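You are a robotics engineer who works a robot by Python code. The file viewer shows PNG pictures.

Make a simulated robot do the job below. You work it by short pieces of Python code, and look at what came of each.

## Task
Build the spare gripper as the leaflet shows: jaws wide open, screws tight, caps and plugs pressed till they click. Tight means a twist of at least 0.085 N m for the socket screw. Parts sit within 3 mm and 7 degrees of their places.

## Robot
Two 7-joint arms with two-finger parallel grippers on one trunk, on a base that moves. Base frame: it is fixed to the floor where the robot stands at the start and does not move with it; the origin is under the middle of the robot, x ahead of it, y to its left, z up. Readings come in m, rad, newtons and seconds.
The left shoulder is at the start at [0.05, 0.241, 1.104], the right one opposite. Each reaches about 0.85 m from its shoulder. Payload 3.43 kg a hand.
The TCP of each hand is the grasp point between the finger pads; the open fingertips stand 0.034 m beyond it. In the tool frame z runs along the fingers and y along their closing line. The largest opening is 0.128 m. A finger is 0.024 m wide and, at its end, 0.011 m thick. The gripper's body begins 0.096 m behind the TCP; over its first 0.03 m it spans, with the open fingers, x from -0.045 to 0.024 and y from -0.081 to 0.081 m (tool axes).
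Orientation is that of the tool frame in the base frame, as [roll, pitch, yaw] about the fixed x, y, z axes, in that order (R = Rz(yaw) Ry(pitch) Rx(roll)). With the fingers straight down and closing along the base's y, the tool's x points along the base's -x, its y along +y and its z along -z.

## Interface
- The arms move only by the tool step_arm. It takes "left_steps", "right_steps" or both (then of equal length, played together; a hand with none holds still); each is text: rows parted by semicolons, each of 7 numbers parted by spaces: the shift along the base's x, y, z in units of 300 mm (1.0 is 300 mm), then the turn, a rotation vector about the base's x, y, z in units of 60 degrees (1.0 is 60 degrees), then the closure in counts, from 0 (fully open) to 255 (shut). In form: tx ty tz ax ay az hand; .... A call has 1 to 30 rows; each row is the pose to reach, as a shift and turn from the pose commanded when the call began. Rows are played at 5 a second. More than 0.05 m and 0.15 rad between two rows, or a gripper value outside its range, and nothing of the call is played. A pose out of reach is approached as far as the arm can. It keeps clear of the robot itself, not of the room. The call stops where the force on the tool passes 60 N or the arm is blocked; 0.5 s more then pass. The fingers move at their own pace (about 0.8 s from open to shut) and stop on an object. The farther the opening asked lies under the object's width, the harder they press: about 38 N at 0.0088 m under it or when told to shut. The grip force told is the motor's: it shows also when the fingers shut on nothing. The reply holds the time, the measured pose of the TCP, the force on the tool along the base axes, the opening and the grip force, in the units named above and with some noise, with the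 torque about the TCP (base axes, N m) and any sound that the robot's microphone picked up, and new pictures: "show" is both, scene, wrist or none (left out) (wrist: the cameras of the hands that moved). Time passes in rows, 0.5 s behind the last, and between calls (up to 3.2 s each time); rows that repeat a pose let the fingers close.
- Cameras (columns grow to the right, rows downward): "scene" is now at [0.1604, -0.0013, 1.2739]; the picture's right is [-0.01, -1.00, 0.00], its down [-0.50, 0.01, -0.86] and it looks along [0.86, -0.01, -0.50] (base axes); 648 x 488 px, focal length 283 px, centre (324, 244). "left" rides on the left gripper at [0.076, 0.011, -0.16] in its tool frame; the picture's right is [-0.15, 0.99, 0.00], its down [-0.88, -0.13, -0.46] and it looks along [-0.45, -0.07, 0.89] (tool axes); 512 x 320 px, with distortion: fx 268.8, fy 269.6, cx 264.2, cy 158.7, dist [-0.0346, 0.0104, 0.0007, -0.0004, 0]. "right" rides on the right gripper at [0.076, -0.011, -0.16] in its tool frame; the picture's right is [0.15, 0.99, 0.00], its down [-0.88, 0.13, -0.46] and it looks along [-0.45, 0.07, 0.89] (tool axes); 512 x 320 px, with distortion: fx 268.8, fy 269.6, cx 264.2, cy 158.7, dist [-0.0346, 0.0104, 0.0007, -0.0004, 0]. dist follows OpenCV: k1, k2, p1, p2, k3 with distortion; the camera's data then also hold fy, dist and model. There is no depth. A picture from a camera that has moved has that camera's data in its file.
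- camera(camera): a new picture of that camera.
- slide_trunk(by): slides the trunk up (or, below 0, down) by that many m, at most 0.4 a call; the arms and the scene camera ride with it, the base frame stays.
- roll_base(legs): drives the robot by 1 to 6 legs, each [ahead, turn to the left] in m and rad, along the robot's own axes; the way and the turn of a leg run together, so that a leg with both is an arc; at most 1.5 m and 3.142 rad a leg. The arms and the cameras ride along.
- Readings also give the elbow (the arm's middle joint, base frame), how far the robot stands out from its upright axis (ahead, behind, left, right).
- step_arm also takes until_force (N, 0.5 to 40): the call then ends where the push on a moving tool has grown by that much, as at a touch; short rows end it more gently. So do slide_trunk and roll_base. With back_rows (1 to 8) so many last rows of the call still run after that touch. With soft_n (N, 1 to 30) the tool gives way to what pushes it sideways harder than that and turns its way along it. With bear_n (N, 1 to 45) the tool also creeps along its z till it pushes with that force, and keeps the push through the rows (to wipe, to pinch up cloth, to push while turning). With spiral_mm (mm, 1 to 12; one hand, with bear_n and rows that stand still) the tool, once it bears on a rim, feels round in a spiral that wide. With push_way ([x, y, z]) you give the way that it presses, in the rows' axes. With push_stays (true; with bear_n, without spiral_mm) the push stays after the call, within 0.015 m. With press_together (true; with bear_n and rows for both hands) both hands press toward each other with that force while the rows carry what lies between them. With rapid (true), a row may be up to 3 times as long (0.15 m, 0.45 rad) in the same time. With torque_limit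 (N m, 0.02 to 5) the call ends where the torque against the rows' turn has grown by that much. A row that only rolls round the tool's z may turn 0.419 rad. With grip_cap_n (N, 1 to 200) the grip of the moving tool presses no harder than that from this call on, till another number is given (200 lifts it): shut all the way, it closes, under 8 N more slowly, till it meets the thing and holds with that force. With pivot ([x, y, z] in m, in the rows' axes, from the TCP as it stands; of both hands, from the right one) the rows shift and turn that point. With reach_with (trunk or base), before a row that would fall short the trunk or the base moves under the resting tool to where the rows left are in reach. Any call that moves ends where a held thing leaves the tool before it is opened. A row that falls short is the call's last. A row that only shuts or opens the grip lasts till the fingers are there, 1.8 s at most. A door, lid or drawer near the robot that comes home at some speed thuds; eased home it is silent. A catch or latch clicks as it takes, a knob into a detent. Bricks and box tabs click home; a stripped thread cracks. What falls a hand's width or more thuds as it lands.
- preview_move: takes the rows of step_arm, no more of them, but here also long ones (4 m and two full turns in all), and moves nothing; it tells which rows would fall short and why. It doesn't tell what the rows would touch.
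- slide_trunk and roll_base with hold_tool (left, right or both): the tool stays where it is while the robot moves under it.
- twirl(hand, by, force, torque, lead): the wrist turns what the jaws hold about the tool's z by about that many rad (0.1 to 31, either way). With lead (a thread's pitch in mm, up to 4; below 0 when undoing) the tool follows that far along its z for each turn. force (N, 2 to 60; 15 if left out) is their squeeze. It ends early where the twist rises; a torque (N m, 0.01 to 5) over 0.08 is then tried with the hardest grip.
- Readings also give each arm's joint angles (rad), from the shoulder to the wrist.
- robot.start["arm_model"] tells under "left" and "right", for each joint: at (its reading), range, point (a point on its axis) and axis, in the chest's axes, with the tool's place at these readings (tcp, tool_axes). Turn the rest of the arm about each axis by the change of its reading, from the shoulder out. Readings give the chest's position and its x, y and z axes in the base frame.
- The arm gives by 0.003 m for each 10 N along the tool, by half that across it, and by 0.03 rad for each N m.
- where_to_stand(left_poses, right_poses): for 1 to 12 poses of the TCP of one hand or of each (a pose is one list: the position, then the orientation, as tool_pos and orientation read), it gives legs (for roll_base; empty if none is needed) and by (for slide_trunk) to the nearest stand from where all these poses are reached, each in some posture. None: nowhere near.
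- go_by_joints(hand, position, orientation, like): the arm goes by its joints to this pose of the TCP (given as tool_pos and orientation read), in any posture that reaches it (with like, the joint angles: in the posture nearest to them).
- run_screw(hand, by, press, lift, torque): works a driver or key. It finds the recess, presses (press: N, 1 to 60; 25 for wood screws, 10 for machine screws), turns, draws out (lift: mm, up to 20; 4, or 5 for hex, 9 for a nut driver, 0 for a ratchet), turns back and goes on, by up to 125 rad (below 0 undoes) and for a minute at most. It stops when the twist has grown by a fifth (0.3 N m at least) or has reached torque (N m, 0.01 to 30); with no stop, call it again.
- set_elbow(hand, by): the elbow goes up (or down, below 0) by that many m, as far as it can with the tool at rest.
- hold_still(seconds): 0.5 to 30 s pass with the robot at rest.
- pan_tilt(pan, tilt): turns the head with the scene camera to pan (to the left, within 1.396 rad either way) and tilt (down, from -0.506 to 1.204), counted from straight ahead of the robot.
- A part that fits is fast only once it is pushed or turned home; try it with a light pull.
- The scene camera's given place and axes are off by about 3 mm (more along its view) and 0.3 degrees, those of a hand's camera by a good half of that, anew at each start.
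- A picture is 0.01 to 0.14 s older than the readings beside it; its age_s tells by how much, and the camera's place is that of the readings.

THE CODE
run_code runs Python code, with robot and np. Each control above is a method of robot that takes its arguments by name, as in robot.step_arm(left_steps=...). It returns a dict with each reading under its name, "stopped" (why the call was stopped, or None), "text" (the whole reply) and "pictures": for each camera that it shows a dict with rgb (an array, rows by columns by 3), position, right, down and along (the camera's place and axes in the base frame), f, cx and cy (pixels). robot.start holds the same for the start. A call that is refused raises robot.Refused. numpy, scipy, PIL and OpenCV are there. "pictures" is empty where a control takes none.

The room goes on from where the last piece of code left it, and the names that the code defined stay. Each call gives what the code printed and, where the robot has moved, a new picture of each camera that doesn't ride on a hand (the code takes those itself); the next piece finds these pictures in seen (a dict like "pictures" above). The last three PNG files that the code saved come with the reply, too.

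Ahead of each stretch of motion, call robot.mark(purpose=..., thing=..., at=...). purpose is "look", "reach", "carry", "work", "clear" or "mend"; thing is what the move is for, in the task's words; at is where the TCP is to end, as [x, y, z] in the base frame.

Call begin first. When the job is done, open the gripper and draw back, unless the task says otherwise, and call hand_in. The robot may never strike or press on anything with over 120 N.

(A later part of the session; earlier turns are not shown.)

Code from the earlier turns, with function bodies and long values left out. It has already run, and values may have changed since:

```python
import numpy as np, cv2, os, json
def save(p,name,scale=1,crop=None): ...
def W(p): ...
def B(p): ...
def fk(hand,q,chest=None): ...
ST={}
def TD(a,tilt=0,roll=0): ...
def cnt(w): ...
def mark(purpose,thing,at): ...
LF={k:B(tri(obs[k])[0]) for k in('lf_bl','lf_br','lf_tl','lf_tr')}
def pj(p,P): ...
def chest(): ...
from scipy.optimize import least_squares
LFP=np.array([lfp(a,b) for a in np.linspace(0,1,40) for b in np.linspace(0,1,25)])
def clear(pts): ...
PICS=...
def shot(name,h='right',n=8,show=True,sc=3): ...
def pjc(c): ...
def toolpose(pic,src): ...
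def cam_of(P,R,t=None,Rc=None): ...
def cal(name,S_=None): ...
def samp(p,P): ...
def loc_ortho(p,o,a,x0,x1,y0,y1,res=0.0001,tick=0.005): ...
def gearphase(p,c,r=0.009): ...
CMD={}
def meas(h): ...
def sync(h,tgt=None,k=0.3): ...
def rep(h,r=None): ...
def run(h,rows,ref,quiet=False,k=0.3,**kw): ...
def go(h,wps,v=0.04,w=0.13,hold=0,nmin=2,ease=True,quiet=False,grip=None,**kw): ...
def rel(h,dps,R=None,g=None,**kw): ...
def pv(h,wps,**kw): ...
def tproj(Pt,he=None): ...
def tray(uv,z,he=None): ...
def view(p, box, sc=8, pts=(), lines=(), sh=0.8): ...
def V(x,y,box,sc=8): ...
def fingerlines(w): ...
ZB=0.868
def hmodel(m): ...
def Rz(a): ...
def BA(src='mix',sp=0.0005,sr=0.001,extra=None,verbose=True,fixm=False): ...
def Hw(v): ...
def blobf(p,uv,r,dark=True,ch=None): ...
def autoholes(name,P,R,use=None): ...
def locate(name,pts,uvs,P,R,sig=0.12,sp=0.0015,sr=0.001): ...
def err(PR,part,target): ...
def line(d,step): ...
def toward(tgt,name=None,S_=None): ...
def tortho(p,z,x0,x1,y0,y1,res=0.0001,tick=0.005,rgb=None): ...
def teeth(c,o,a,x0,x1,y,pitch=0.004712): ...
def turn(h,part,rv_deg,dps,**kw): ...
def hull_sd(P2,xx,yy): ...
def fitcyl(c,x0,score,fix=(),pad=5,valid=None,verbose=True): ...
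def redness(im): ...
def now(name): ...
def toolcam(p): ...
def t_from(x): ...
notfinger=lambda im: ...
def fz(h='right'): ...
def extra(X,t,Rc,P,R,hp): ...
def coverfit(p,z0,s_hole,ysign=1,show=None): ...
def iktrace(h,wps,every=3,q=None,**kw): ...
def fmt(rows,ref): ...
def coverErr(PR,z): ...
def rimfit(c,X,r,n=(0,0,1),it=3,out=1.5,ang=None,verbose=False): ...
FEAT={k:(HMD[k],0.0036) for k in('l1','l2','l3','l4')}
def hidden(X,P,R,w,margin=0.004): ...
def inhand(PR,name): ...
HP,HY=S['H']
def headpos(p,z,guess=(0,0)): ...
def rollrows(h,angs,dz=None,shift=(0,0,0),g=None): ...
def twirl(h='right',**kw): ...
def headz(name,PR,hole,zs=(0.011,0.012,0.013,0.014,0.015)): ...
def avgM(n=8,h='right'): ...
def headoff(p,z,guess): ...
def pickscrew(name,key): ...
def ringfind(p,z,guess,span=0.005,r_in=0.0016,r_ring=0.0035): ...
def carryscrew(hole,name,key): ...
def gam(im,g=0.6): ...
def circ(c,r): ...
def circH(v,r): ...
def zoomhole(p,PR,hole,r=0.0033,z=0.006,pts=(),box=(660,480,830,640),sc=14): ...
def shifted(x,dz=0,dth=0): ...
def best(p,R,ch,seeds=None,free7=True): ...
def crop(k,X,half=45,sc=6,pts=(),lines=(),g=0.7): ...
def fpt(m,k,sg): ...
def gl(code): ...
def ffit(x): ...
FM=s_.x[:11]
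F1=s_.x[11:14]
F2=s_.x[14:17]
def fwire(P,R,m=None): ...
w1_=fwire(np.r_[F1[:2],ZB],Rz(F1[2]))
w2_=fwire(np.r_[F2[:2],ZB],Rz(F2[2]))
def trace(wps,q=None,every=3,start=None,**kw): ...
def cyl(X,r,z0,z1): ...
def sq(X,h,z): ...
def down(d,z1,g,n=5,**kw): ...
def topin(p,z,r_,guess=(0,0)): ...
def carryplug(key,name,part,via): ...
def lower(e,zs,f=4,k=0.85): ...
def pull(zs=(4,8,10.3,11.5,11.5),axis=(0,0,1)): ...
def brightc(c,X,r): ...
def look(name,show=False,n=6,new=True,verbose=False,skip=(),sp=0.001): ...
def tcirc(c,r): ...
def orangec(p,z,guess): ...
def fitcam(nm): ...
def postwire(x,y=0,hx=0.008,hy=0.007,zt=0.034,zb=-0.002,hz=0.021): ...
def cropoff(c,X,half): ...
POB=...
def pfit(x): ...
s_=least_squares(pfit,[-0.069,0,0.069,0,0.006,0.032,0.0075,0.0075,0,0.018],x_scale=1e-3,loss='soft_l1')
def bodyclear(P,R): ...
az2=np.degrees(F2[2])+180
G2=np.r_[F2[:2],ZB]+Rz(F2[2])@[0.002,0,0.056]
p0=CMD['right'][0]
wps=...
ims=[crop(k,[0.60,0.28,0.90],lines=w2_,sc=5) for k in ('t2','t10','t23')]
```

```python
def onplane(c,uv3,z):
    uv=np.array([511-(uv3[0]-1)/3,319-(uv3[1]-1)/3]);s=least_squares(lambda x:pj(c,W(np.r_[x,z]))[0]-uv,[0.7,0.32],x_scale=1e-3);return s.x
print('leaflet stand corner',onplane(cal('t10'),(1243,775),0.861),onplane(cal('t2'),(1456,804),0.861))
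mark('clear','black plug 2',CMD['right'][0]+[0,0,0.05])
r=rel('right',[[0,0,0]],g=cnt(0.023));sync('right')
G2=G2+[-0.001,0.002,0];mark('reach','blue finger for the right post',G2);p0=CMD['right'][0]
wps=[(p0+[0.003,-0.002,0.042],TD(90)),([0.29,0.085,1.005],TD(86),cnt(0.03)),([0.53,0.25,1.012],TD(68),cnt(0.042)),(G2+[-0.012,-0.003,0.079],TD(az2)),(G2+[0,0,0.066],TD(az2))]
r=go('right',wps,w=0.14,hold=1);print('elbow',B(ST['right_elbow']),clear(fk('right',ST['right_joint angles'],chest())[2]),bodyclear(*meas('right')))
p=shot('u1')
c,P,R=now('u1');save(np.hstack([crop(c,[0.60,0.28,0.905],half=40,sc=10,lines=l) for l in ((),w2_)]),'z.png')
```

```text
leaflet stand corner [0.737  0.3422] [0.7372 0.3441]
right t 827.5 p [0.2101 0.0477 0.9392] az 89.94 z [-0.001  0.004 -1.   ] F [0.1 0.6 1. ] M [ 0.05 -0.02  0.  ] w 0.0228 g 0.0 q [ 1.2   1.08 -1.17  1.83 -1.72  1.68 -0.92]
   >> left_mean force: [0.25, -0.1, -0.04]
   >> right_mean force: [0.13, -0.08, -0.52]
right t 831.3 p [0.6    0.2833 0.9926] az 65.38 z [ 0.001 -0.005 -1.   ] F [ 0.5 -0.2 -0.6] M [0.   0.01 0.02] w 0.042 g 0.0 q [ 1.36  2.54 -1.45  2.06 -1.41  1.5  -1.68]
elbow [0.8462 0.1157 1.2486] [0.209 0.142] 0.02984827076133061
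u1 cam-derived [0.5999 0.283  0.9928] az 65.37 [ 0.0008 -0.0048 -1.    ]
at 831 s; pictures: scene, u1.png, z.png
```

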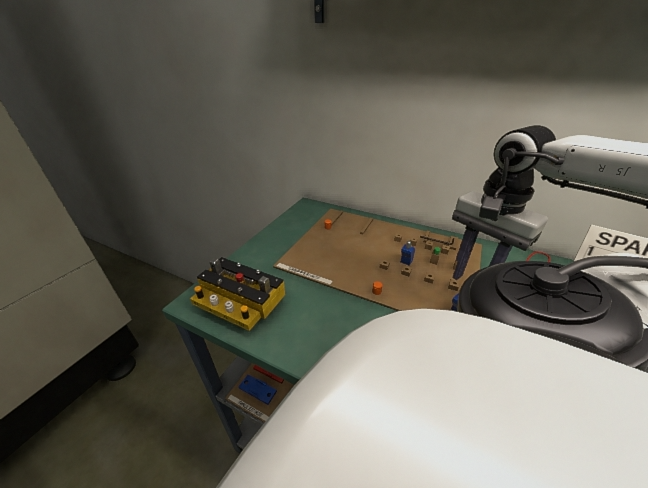

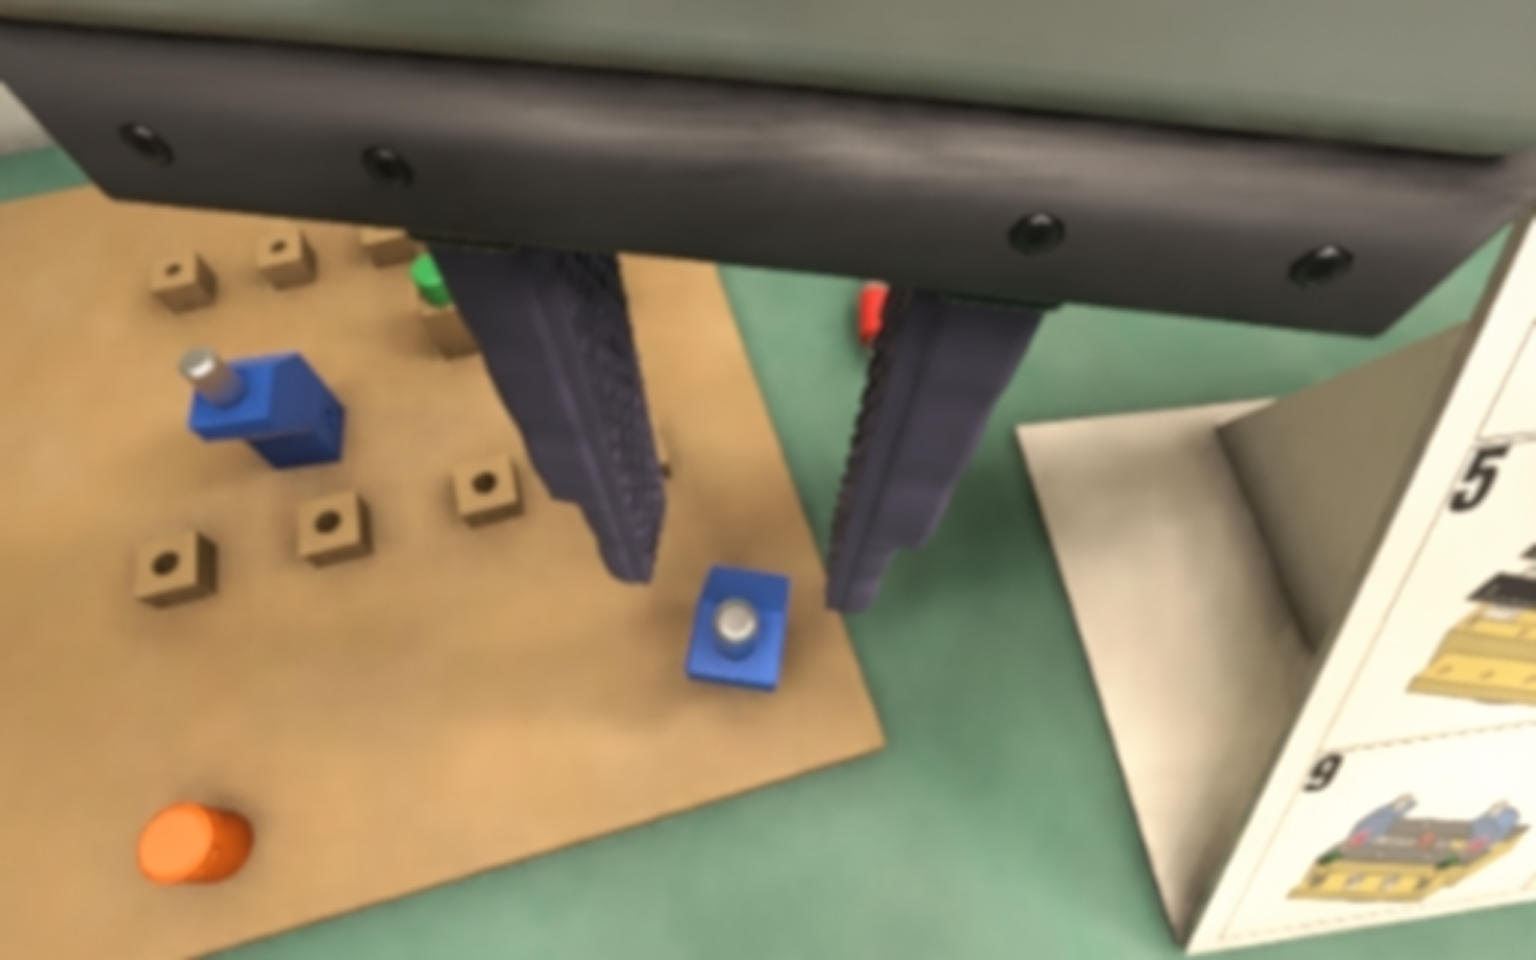

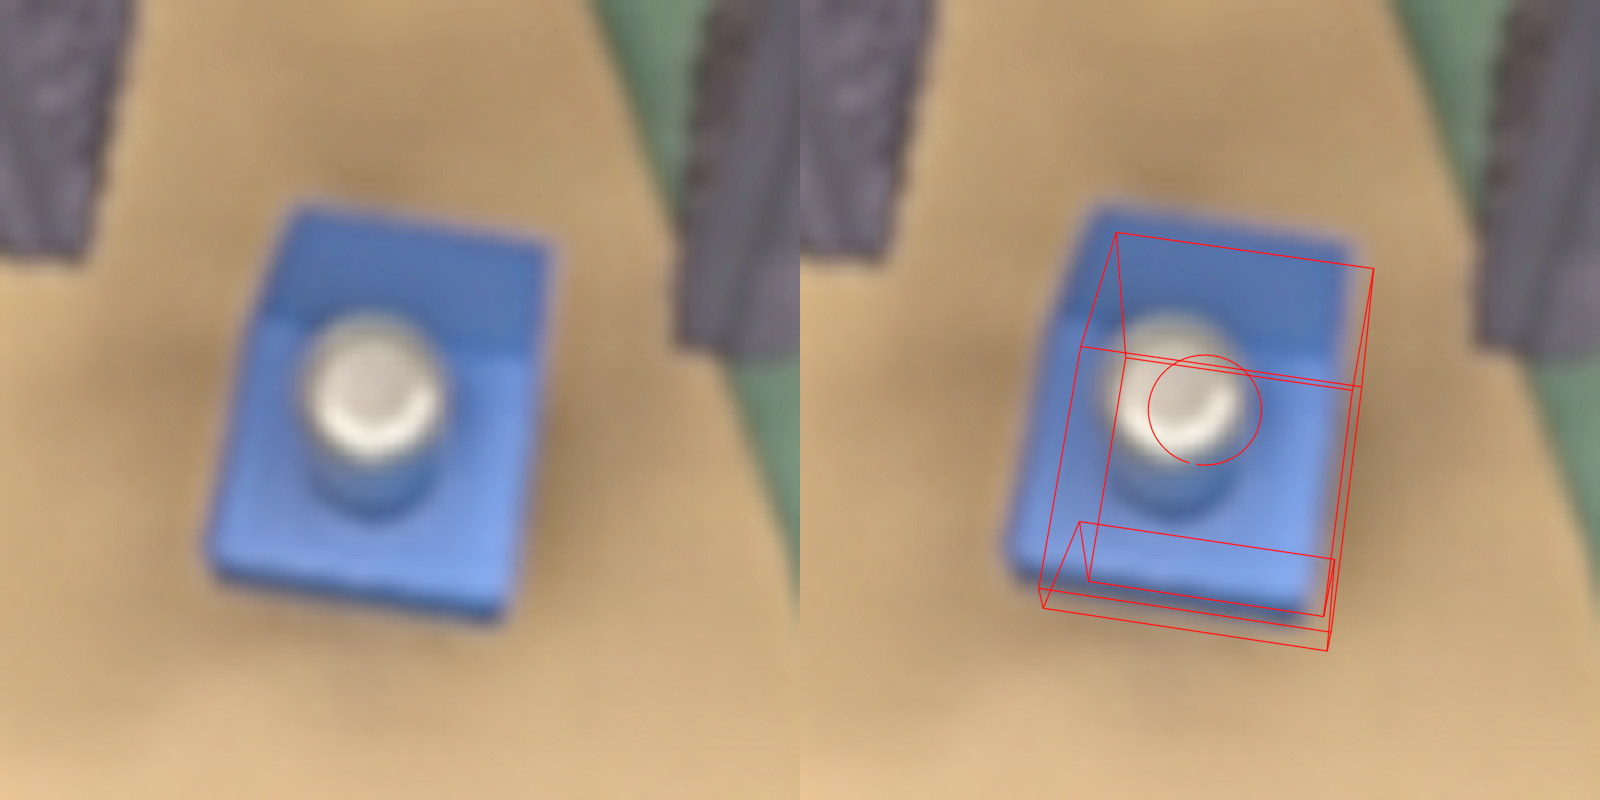

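```python
def fpose(c,X,half,sc,L,x0,z=None):
    off=cropoff(c,X,half);uv=np.array([[511-(off[0]+(u+.5)/sc-.5),319-(off[1]+(v+.5)/sc-.5)] for *_,u,v in L]);z=ZB if z is None else z
    s=least_squares(lambda x:(pj(c,W(np.array([Rz(x[2])@fpt(FM,k,sg)+[x[0],x[1],z] for k,sg,_,_ in L])))-uv).ravel(),x0,x_scale=[1e-3,1e-3,.05]);print('finger',s.x[:2],np.degrees(s.x[2]),'res px',np.round(s.fun,1));return s.x
F2=fpose(c,[0.60,0.28,0.905],40,10,[('B1',-1,295,203),('B1',1,553,243),('TB',-1,250,315),('TB',1,540,360),('TF',-1,203,555),('TF',1,508,602),('LP',-1,212,578),('LP',1,503,628),('PIN',0,373,385)],F2)
az2=np.degrees(F2[2])+180;G2=np.r_[F2[:2],ZB]+Rz(F2[2])@[0.002,0,0.056];print(az2,G2,bodyclear(G2,TD(az2)))
P=CMD['right'][0];d=G2-P
r=rel('right',[np.r_[d[:2]*min(1,2.2*t),d[2]*t] for t in (0.1,0.3,0.55,0.78,0.93,1)],R=TD(az2),g=cnt(0.038))
p=shot('u2',show=False);c,P,R=now('u2');w2_=fwire(np.r_[F2[:2],ZB],Rz(F2[2]))
save(np.hstack([crop(c,[0.60,0.28,0.91],half=50,sc=8,lines=l) for l in ((),w2_)]),'z.png')
```

```text
finger [0.6012 0.2857] -115.41183744090843 res px [-0.  -0.4  0.2 -0.2 -0.6 -0.3  0.5 -0.1 -0.7 -0.2  0.7 -0.2 -0.4  0.   0.5  0.5 -0.2  0.6]
64.58816255909157 [0.6003 0.2839 0.924 ] 0.028951698995627863
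right t 832.8 p [0.5997 0.2835 0.9249] az 64.47 z [ 0.004 -0.005 -1.   ] F [-0.5  0.1  0.2] M [-0.01  0.    0.02] w 0.0381 g 0.1 q [ 1.41  2.5  -1.68  2.06 -1.55  1.33 -1.64]
u2 cam-derived [0.5989 0.2838 0.9236] az 64.46 [ 0.0029 -0.0036 -1.    ]
at 833 s; pictures: scene, z.png
```

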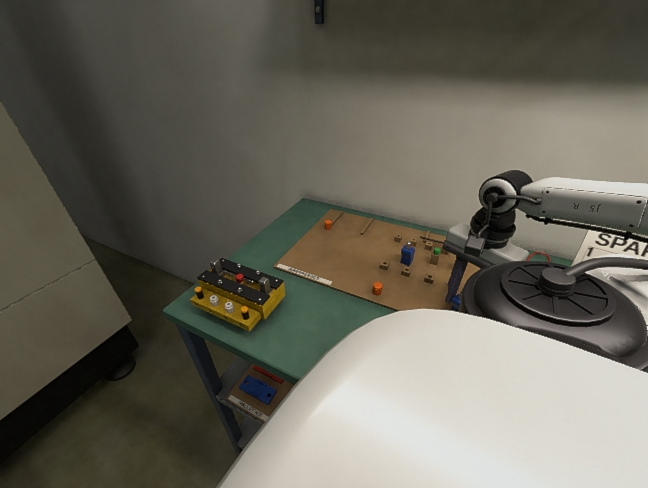

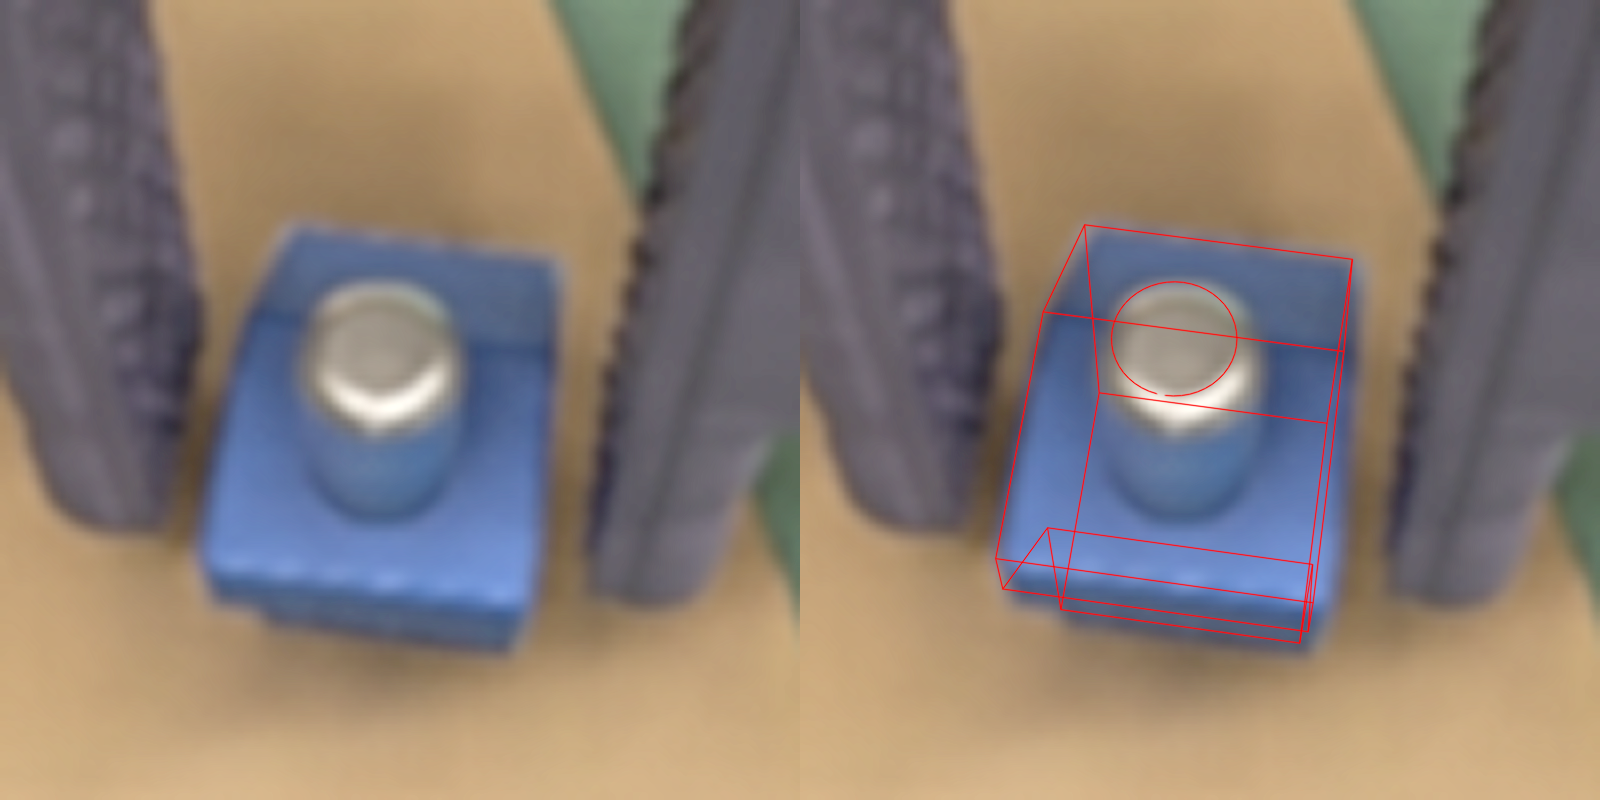

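```python
r=rel('right',[[0.0004,-0.0003,0]],g=255);PG=meas('right')
mark('carry','blue finger onto the right post',Hw([0.0665,0,0.064]))
r=rel('right',[[0,0,0.004],[-0.001,0,0.014],[-0.004,-0.001,0.03],[-0.008,-0.002,0.042],[-0.01,-0.003,0.048]])
p=shot('u3',show=False)
def twire(o,yaw):  # finger's base centre o in the tool frame, its x along the tool's x (yaw 0) or against it
    Rf=np.diag([1,-1,-1.])@Rz(yaw);return [tproj(np.array(l)) for l in fwire(np.array(o),Rf)]
oF=np.array([-0.0017,0.0002,0.0563])
save(np.hstack([gam(view(p,(600,400,900,700),sc=8,lines=l),0.7) for l in ((),twire(oF,0))]),'z.png')
```

```text
right t 833.5 p [0.5996 0.2836 0.9248] az 64.47 z [ 0.003 -0.004 -1.   ] F [-0.1 -1.7 -0.7] M [ 0.03  0.01 -0.02] w 0.0262 g 38.0 q [ 1.41  2.5  -1.68  2.06 -1.55  1.33 -1.64]
right t 834.9 p [0.5901 0.2813 0.9732] az 64.52 z [ 0.004 -0.006 -1.   ] F [-0.7 -0.2 -1.2] M [-0.01 -0.01  0.03] w 0.0262 g 38.3 q [ 1.38  2.51 -1.52  2.08 -1.46  1.45 -1.62]
u3 cam-derived [0.5901 0.2809 0.9735] az 64.55 [ 0.0029 -0.0057 -1.    ]
at 835 s; pictures: scene, z.png
```

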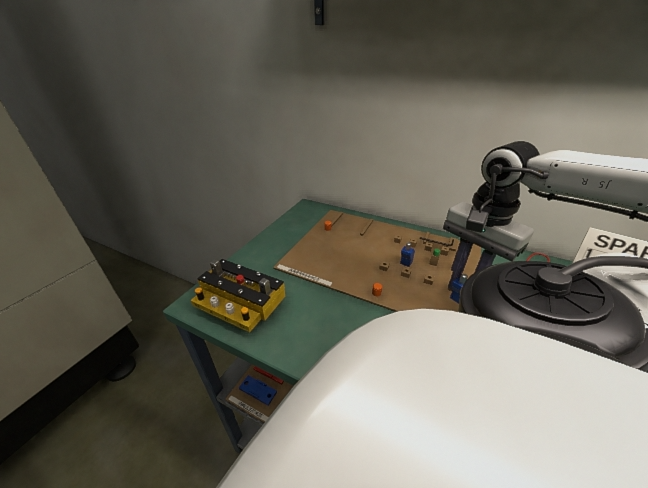

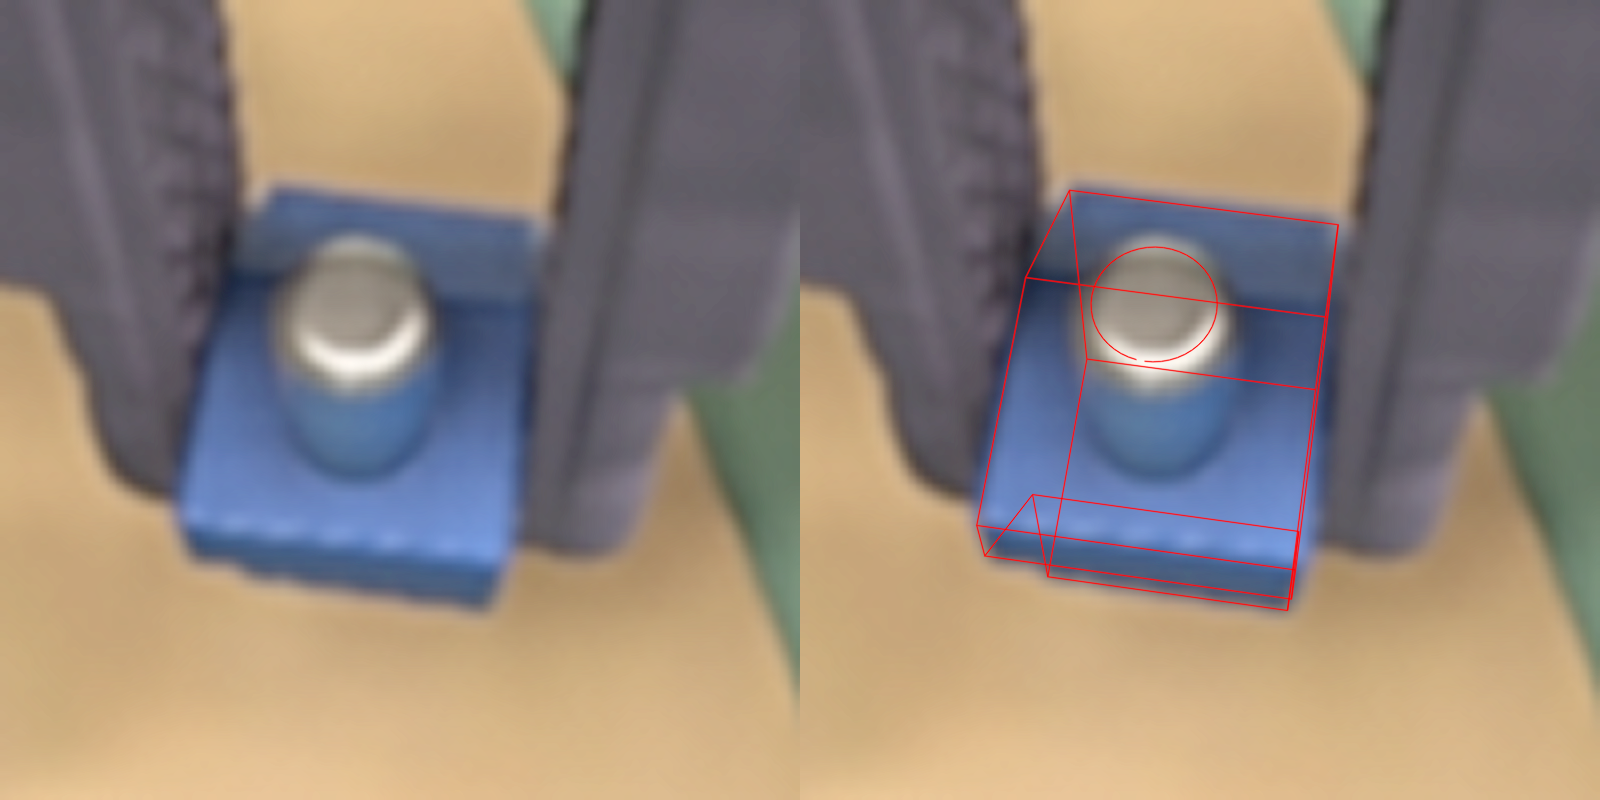

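```python
oF=np.array([-0.0020,0.0001,0.0566]);Rg=TD(np.degrees(HY));PRT=np.array([0.0685,-0.0005,0.032]);tgt=Hw(PRT+[0,0,0.006])-Rg@oF
wps=[([0.53,0.25,1.015],TD(56)),([0.35,0.155,1.04],TD(20)),(tgt+[0.018,0.004,0.02],TD(2)),(tgt+[0,0,0.007],Rg),(tgt,Rg)]
pv('right',wps,w=0.14);r=go('right',wps,w=0.14,hold=1)
PR=look('u4',show=True);e=err(PR,oF,PRT)
c=fitcam('u4');save(np.hstack([crop(c,Hw([0.0685,0,0.04]),half=50,sc=8,lines=l) for l in ((),postwire(0.0685,-0.0005,0.0075,0.0075,0.032,0.001,0.02))]),'z.png')
```

```text
14 rows: every row is in reach
right t 838.3 p [0.212  0.1098 1.0199] az 0.47 z [ 0.    -0.006 -1.   ] F [ 0.4 -0.2 -0.5] M [-0.01 -0.01  0.02] w 0.0262 g 37.8 q [ 1.27  1.15 -0.98  1.72 -1.64  1.89  0.46]
u4 ['sbr', 'sfr'] corr mm [-0.72 -0.11 -0.45 -0.02  0.04  0.02] res [0.18 0.17] TCP in housing mm [65.17 -0.48 95.15] z [ 0.0002 -0.0064 -1.    ]
   to go mm [ 1.32  0.23 -6.55]
at 838 s; pictures: scene, u4.png, z.png
```

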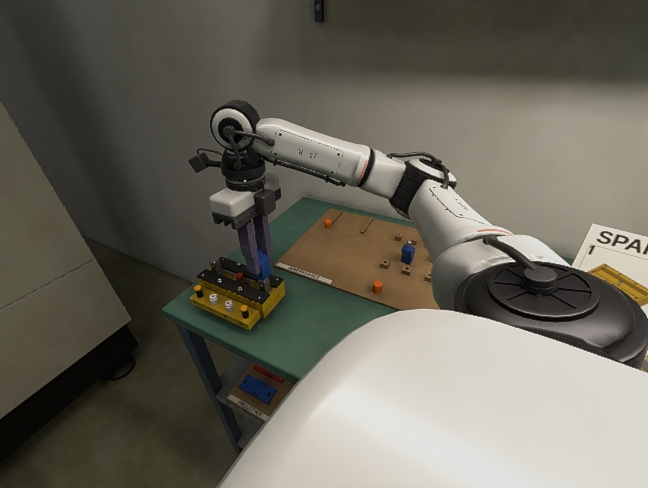

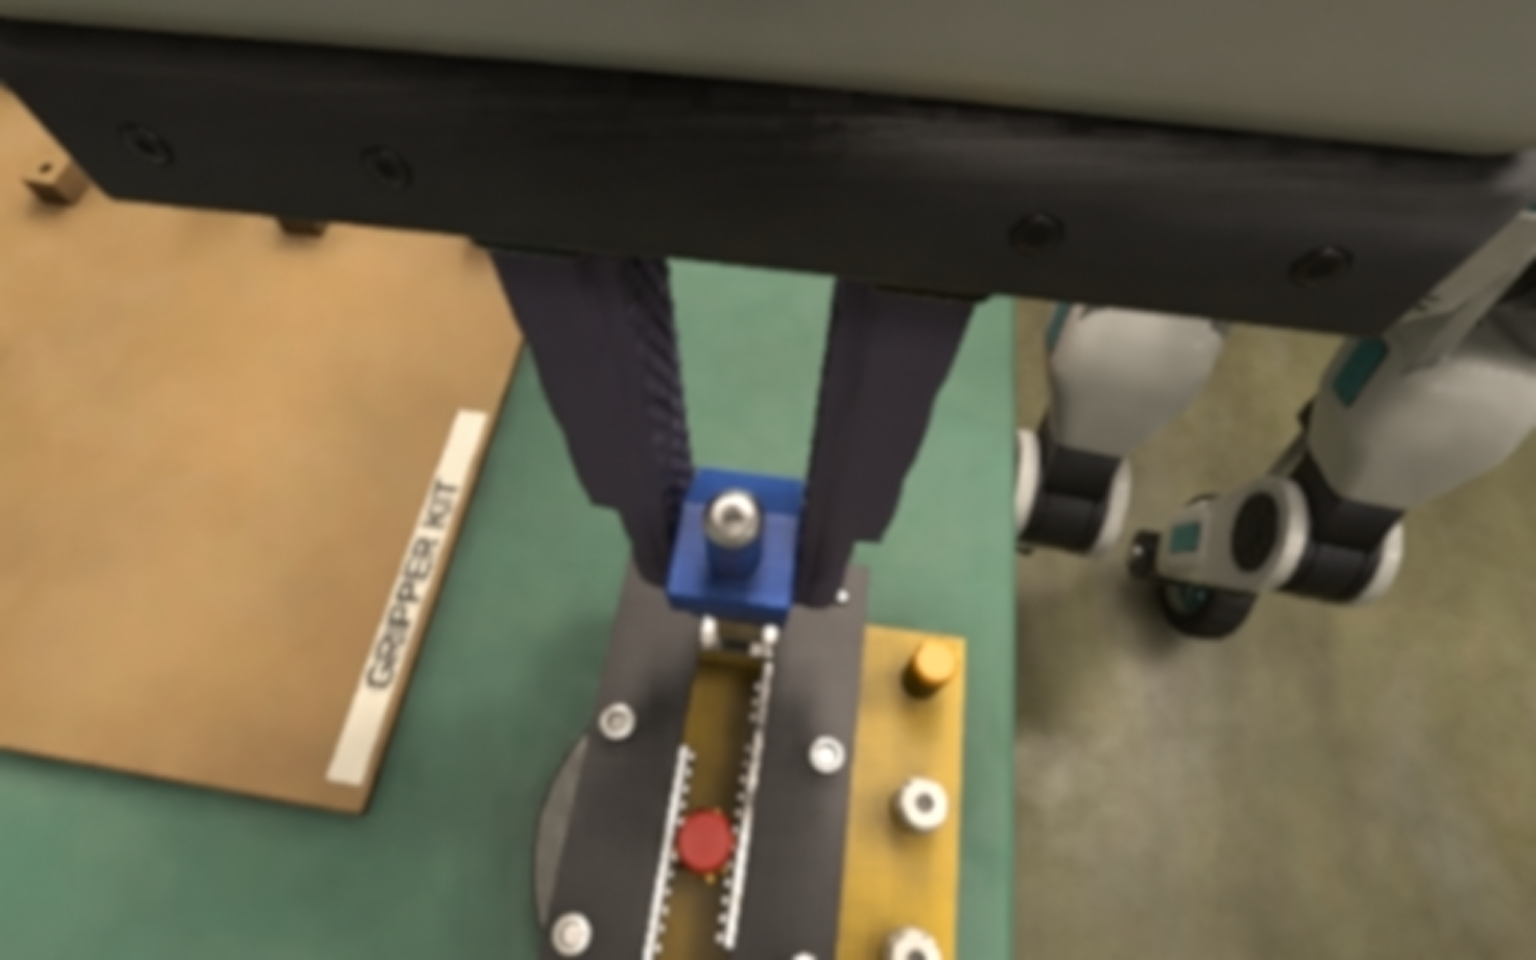

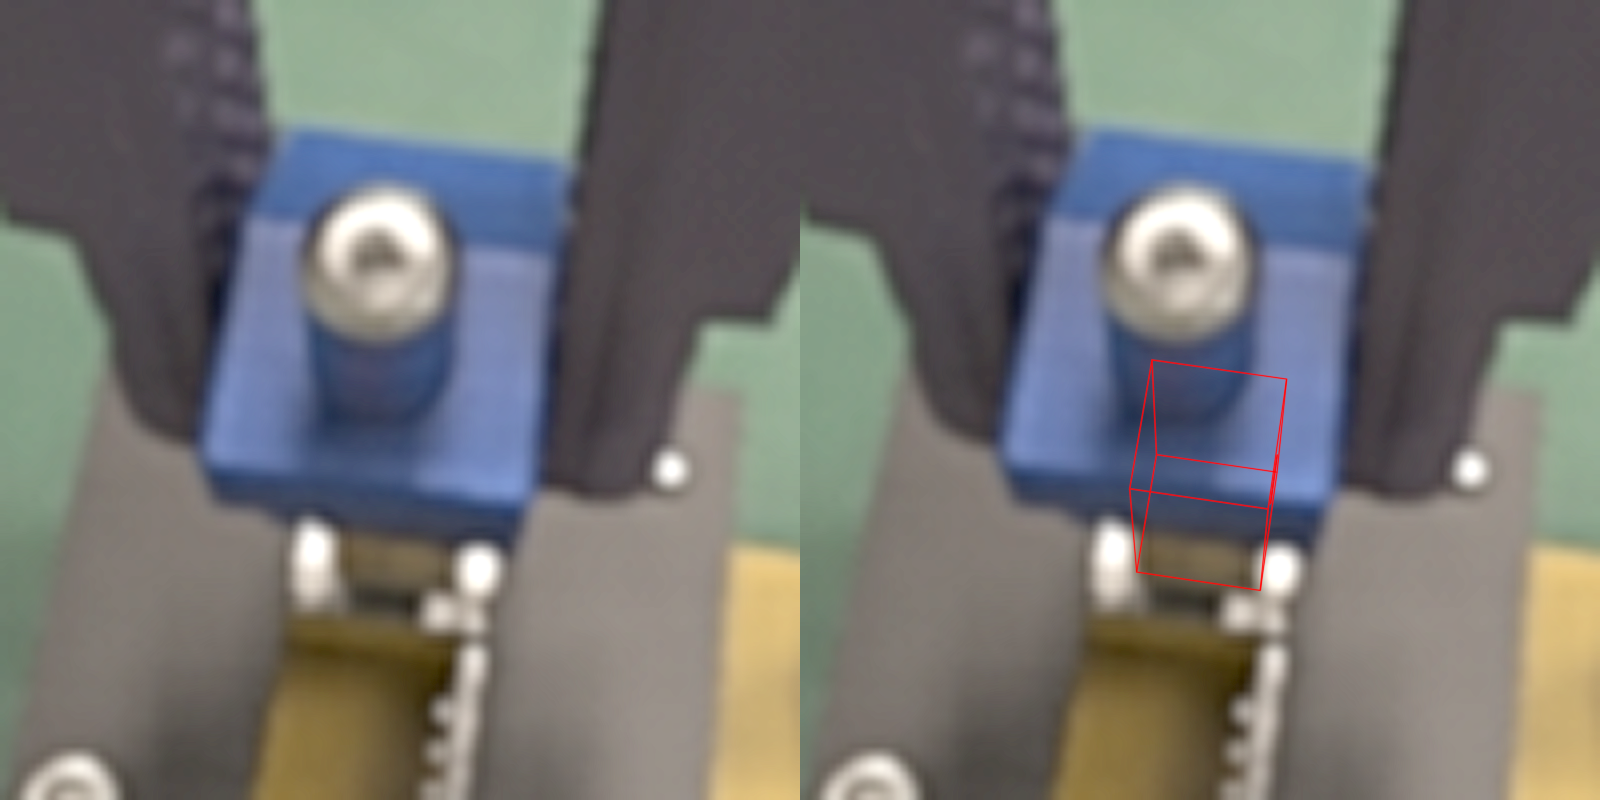

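```python
r=lower(e,[1,3,5,7,9,12,15,18,21,24,27,29,31,32.5,34],f=6,k=0.9)
PR=look('u5');e=err(PR,oF,PRT)
c=fitcam('u5');save(np.hstack([crop(c,Hw([0.0685,0,0.03]),half=50,sc=8,lines=l) for l in ((),postwire(0.0685,-0.0005,0.0075,0.0075,0.032,0.001,0.02))]),'z.png')
```

```text
right t 841.6 p [0.2132 0.11   0.9883] az 0.22 z [-0.002 -0.004 -1.   ] F [ 0.9 -0.5  0.1] M [ 0.05 -0.01  0.01] w 0.0262 g 38.1 q [ 1.2   1.17 -1.    1.74 -1.67  1.81  0.46]
u5 ['sbr', 'sfr'] corr mm [-0.65 -0.53 -0.71 -0.04  0.01  0.02] res [0.26 0.2 ] TCP in housing mm [66.44 -0.68 63.29] z [-0.0023 -0.0043 -1.    ]
   to go mm [ 0.18  0.32 25.32]
at 842 s; pictures: scene, z.png
```

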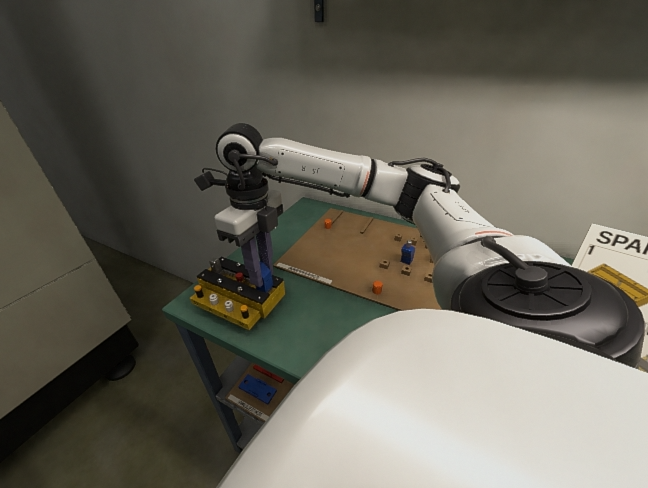

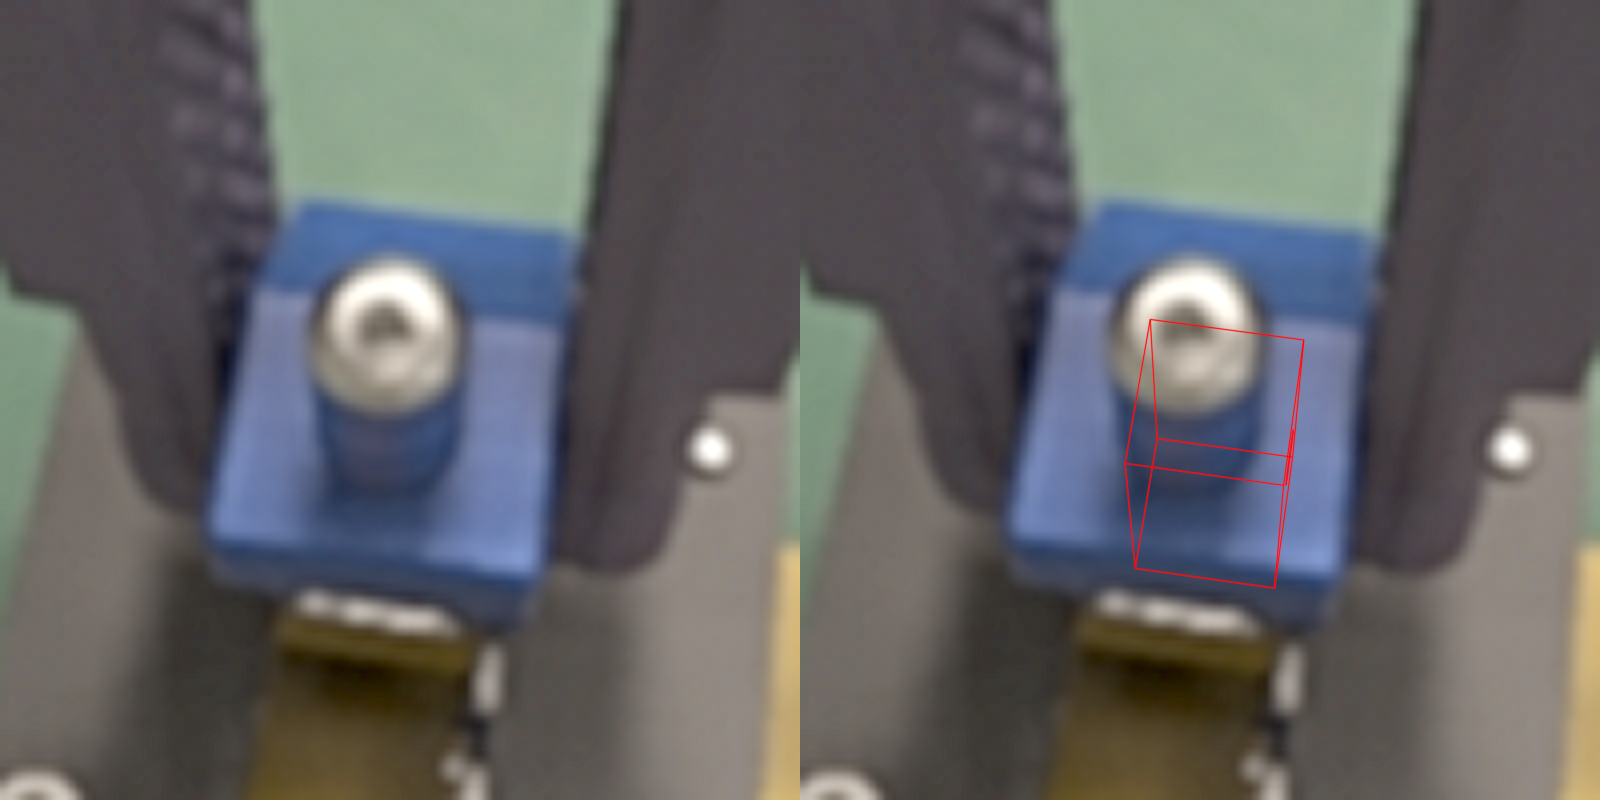

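```python
mark('work','right blue finger: seat it on its post',Hw([0.0665,0,0.063]))
r=rel('right',[[0,0,-z*1e-3] for z in (1.2,2.4,3.6,4.8,6)],until_force=5)
PR=look('u6');e=err(PR,oF,PRT)
```

```text
right t 842.8 p [0.2132 0.1101 0.9883] az 0.21 z [-0.002 -0.004 -1.   ] F [0.1 0.3 0.2] M [ 0.01 -0.01  0.01] w 0.0262 g 37.5 q [ 1.2   1.17 -1.    1.74 -1.67  1.81  0.46]
   >> stopped in row 4 (right hand): the force on the tool changed by as much as was asked; the commanded pose now lies on the row's line, as far along as the tool got
u6 ['sbr', 'sfr'] corr mm [-0.62 -0.55 -0.69 -0.03  0.01  0.01] res [0.26 0.19] TCP in housing mm [66.47 -0.68 63.29] z [-0.0019 -0.0041 -1.    ]
   to go mm [ 0.14  0.32 25.31]
at 843 s; pictures: scene
```

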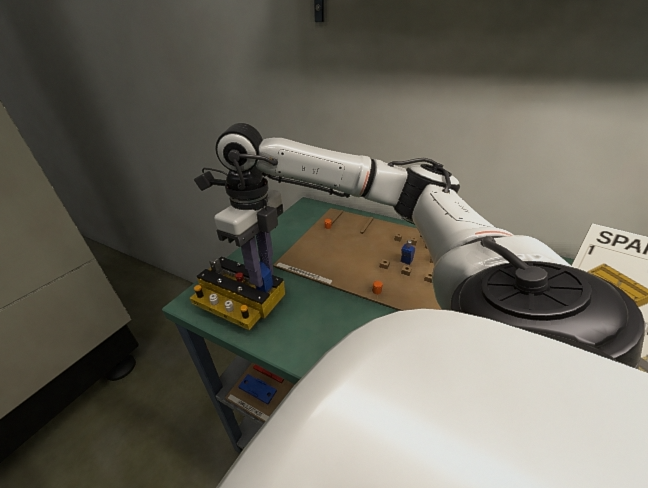

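```python
p0=CMD['right'][0];mark('clear','right blue finger',p0+[0.01,0,0.06])
r=rel('right',[[0,0,0]],g=cnt(0.039));sync('right');p0=CMD['right'][0]
az1=np.degrees(F1[2]);G1=np.r_[F1[:2],ZB]+Rz(F1[2])@[0.002,0,0.056]+[-0.0007,0.0005,0];mark('reach','blue finger for the left post',G1)
wps=[(p0+[0.004,0,0.03],TD(0)),(p0+[0.022,0.004,0.064],TD(-3)),([0.33,0.26,1.055],TD(-48),cnt(0.042)),(G1+[-0.012,-0.016,0.088],TD(az1+4)),(G1+[0,0,0.066],TD(az1))]
pv('right',wps+[(G1,TD(az1))],w=0.14);r=go('right',wps,w=0.14,hold=1)
p=shot('u7')
c,P,R=now('u7');save(np.hstack([crop(c,[0.4566,0.4146,0.905],half=40,sc=10,lines=l) for l in ((),w1_)]),'z.png')
```

```text
right t 843.5 p [0.2132 0.11   0.9883] az 0.22 z [-0.002 -0.004 -1.   ] F [ 0.3  1.  -0.7] M [-0.   -0.01 -0.01] w 0.039 g 0.1 q [ 1.2   1.17 -1.    1.74 -1.67  1.81  0.46]
   >> left_mean force: [0.16, -0.25, -0.39]
   >> right_mean force: [0.42, 0.03, 0.14]
20 rows: every row is in reach
right t 847.6 p [0.4553 0.4131 0.9889] az -97.72 z [-0.001 -0.001 -1.   ] F [0.4 0.6 0.2] M [-0.01  0.    0.01] w 0.0419 g 0.1 q [ 1.27  1.91 -1.31  1.37 -1.47  1.57  1.12]
u7 cam-derived [0.4553 0.413  0.9892] az -97.77 [-0.0013 -0.0011 -1.    ]
at 848 s; pictures: scene, u7.png, z.png
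```

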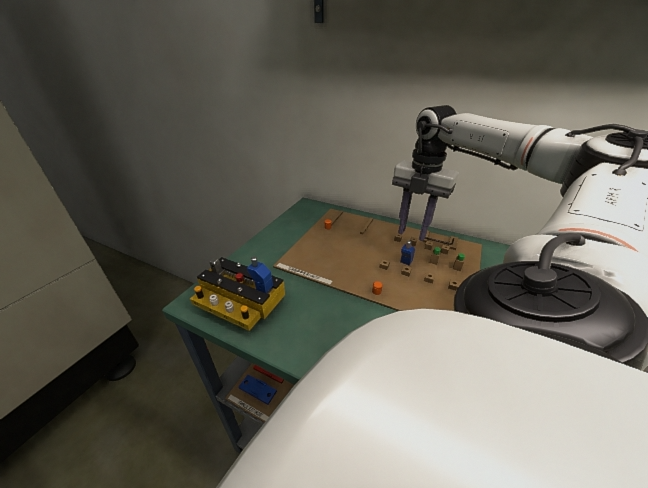

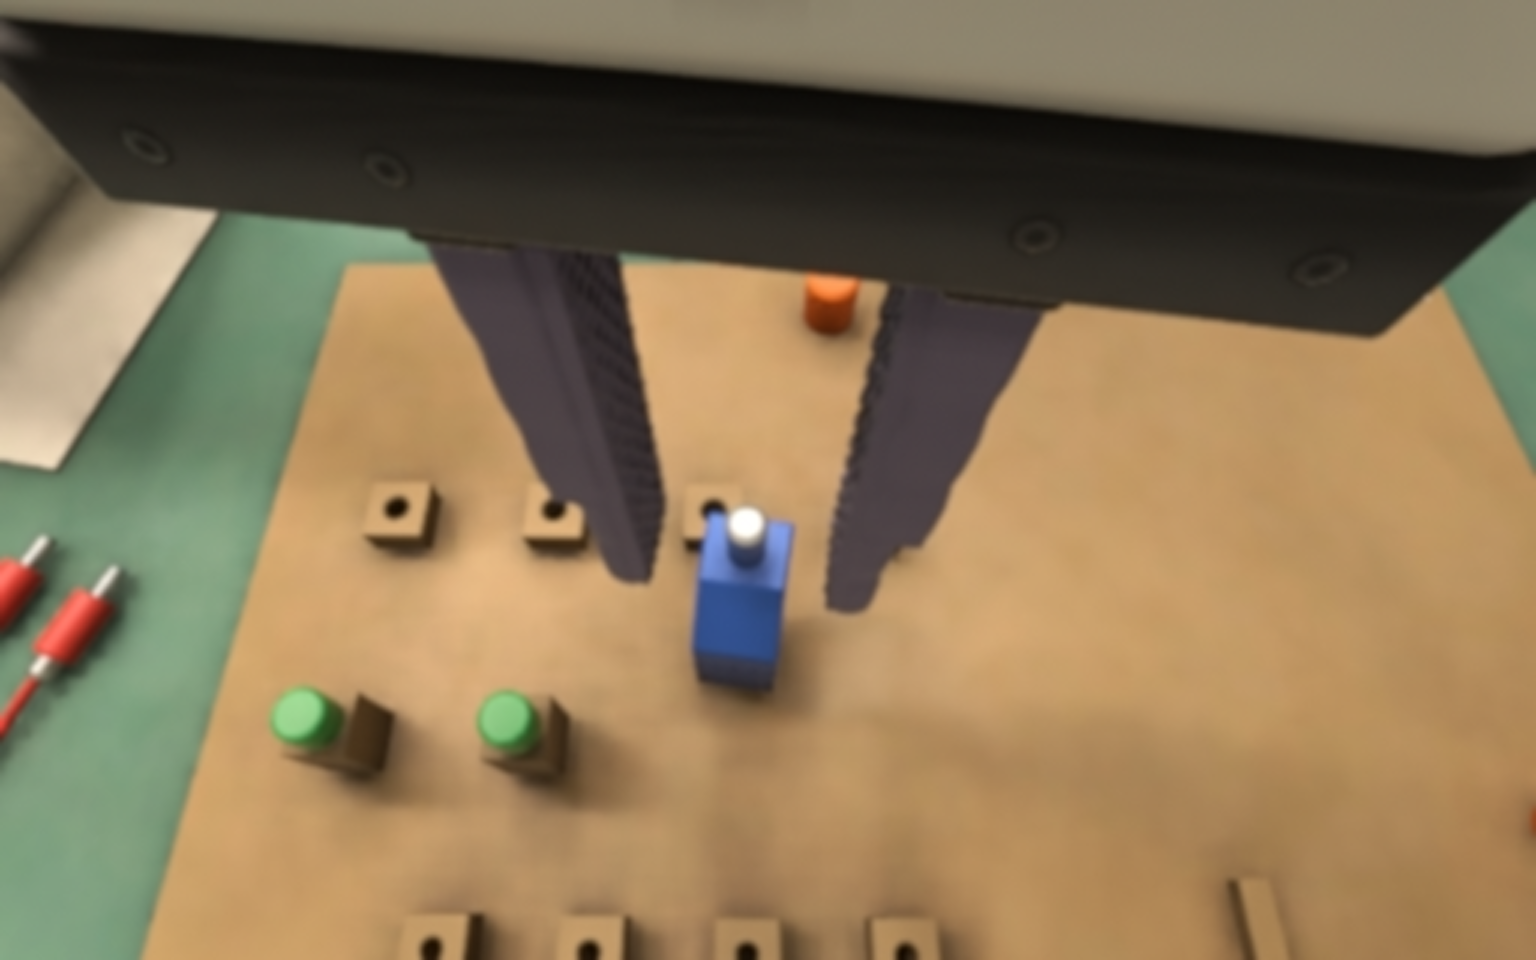

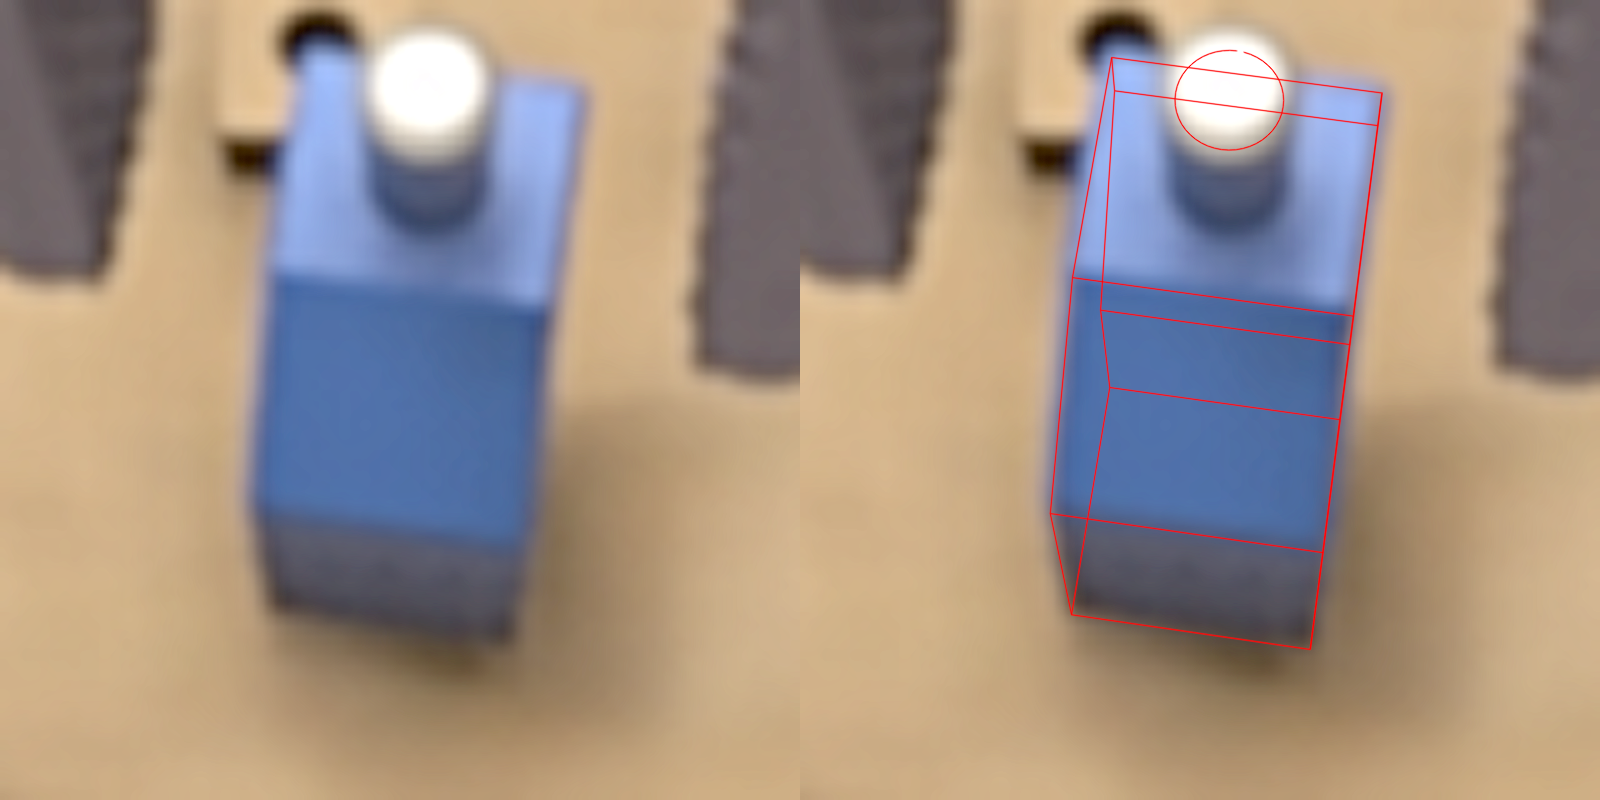

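```python
F1=F1+[-0.0001,-0.0005,0];G1=np.r_[F1[:2],ZB]+Rz(F1[2])@[0.002,0,0.056];d=G1-CMD['right'][0];print(d)
r=rel('right',[np.r_[d[:2]*min(1,2.2*t),d[2]*t] for t in (0.1,0.3,0.55,0.78,0.93,1)],R=TD(az1),g=cnt(0.038))
p0_=shot('u8',show=False);e=G1-meas('right')[0];print(e)
if not r['stopped'] and np.abs(e).max()<0.0025:
    r=rel('right',[[0,0,0]],g=255);PG=meas('right')
    mark('carry','blue finger onto the left post',Hw([-0.0665,0,0.064]))
    r=rel('right',[[0,0,0.004],[-0.001,0,0.014],[-0.004,-0.002,0.03],[-0.008,-0.005,0.042],[-0.01,-0.007,0.048]])
p=shot('u9',show=False)
oF=np.array([0.002,0.0001,PG[0][2]-ZB]);print(oF)
save(np.hstack([gam(view(p,(600,360,900,700),sc=8,lines=l),0.7) for l in ((),twire(oF,np.pi))]),'z.png')
```

```text
[ 0.0007 -0.001  -0.0657]
right t 849.1 p [0.4566 0.4122 0.9233] az -97.73 z [-0.    -0.001 -1.   ] F [-0.4  0.2 -0.6] M [ 0.01 -0.02  0.02] w 0.038 g 0.1 q [ 1.23  1.89 -1.5   1.38 -1.41  1.35  1.12]
u8 cam-derived [0.4562 0.4123 0.9229] az -97.79 [-0.0011 -0.001  -1.    ]
[-0.0004 -0.0001  0.0007]
right t 849.8 p [0.4567 0.4122 0.9232] az -97.73 z [-0. -0. -1.] F [ 0.4  0.2 -0.5] M [-0.01  0.01  0.  ] w 0.0263 g 38.0 q [ 1.23  1.89 -1.5   1.38 -1.41  1.35  1.12]
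   >> left_mean force: [-0.17, -0.02, -0.1]
   >> right_mean force: [-0.08, -0.26, -0.13]
right t 851.3 p [0.445  0.4047 0.9726] az -97.71 z [-0. -0. -1.] F [ 0.8  0.3 -1.8] M [ 0.    0.01 -0.03] w 0.0263 g 38.5 q [ 1.24  1.9  -1.33  1.4  -1.45  1.52  1.16]
u9 cam-derived [0.4444 0.4049 0.9724] az -97.75 [-0.0006 -0.0007 -1.    ]
[0.002  0.0001 0.0552]
at 851 s; pictures: scene, z.png
```

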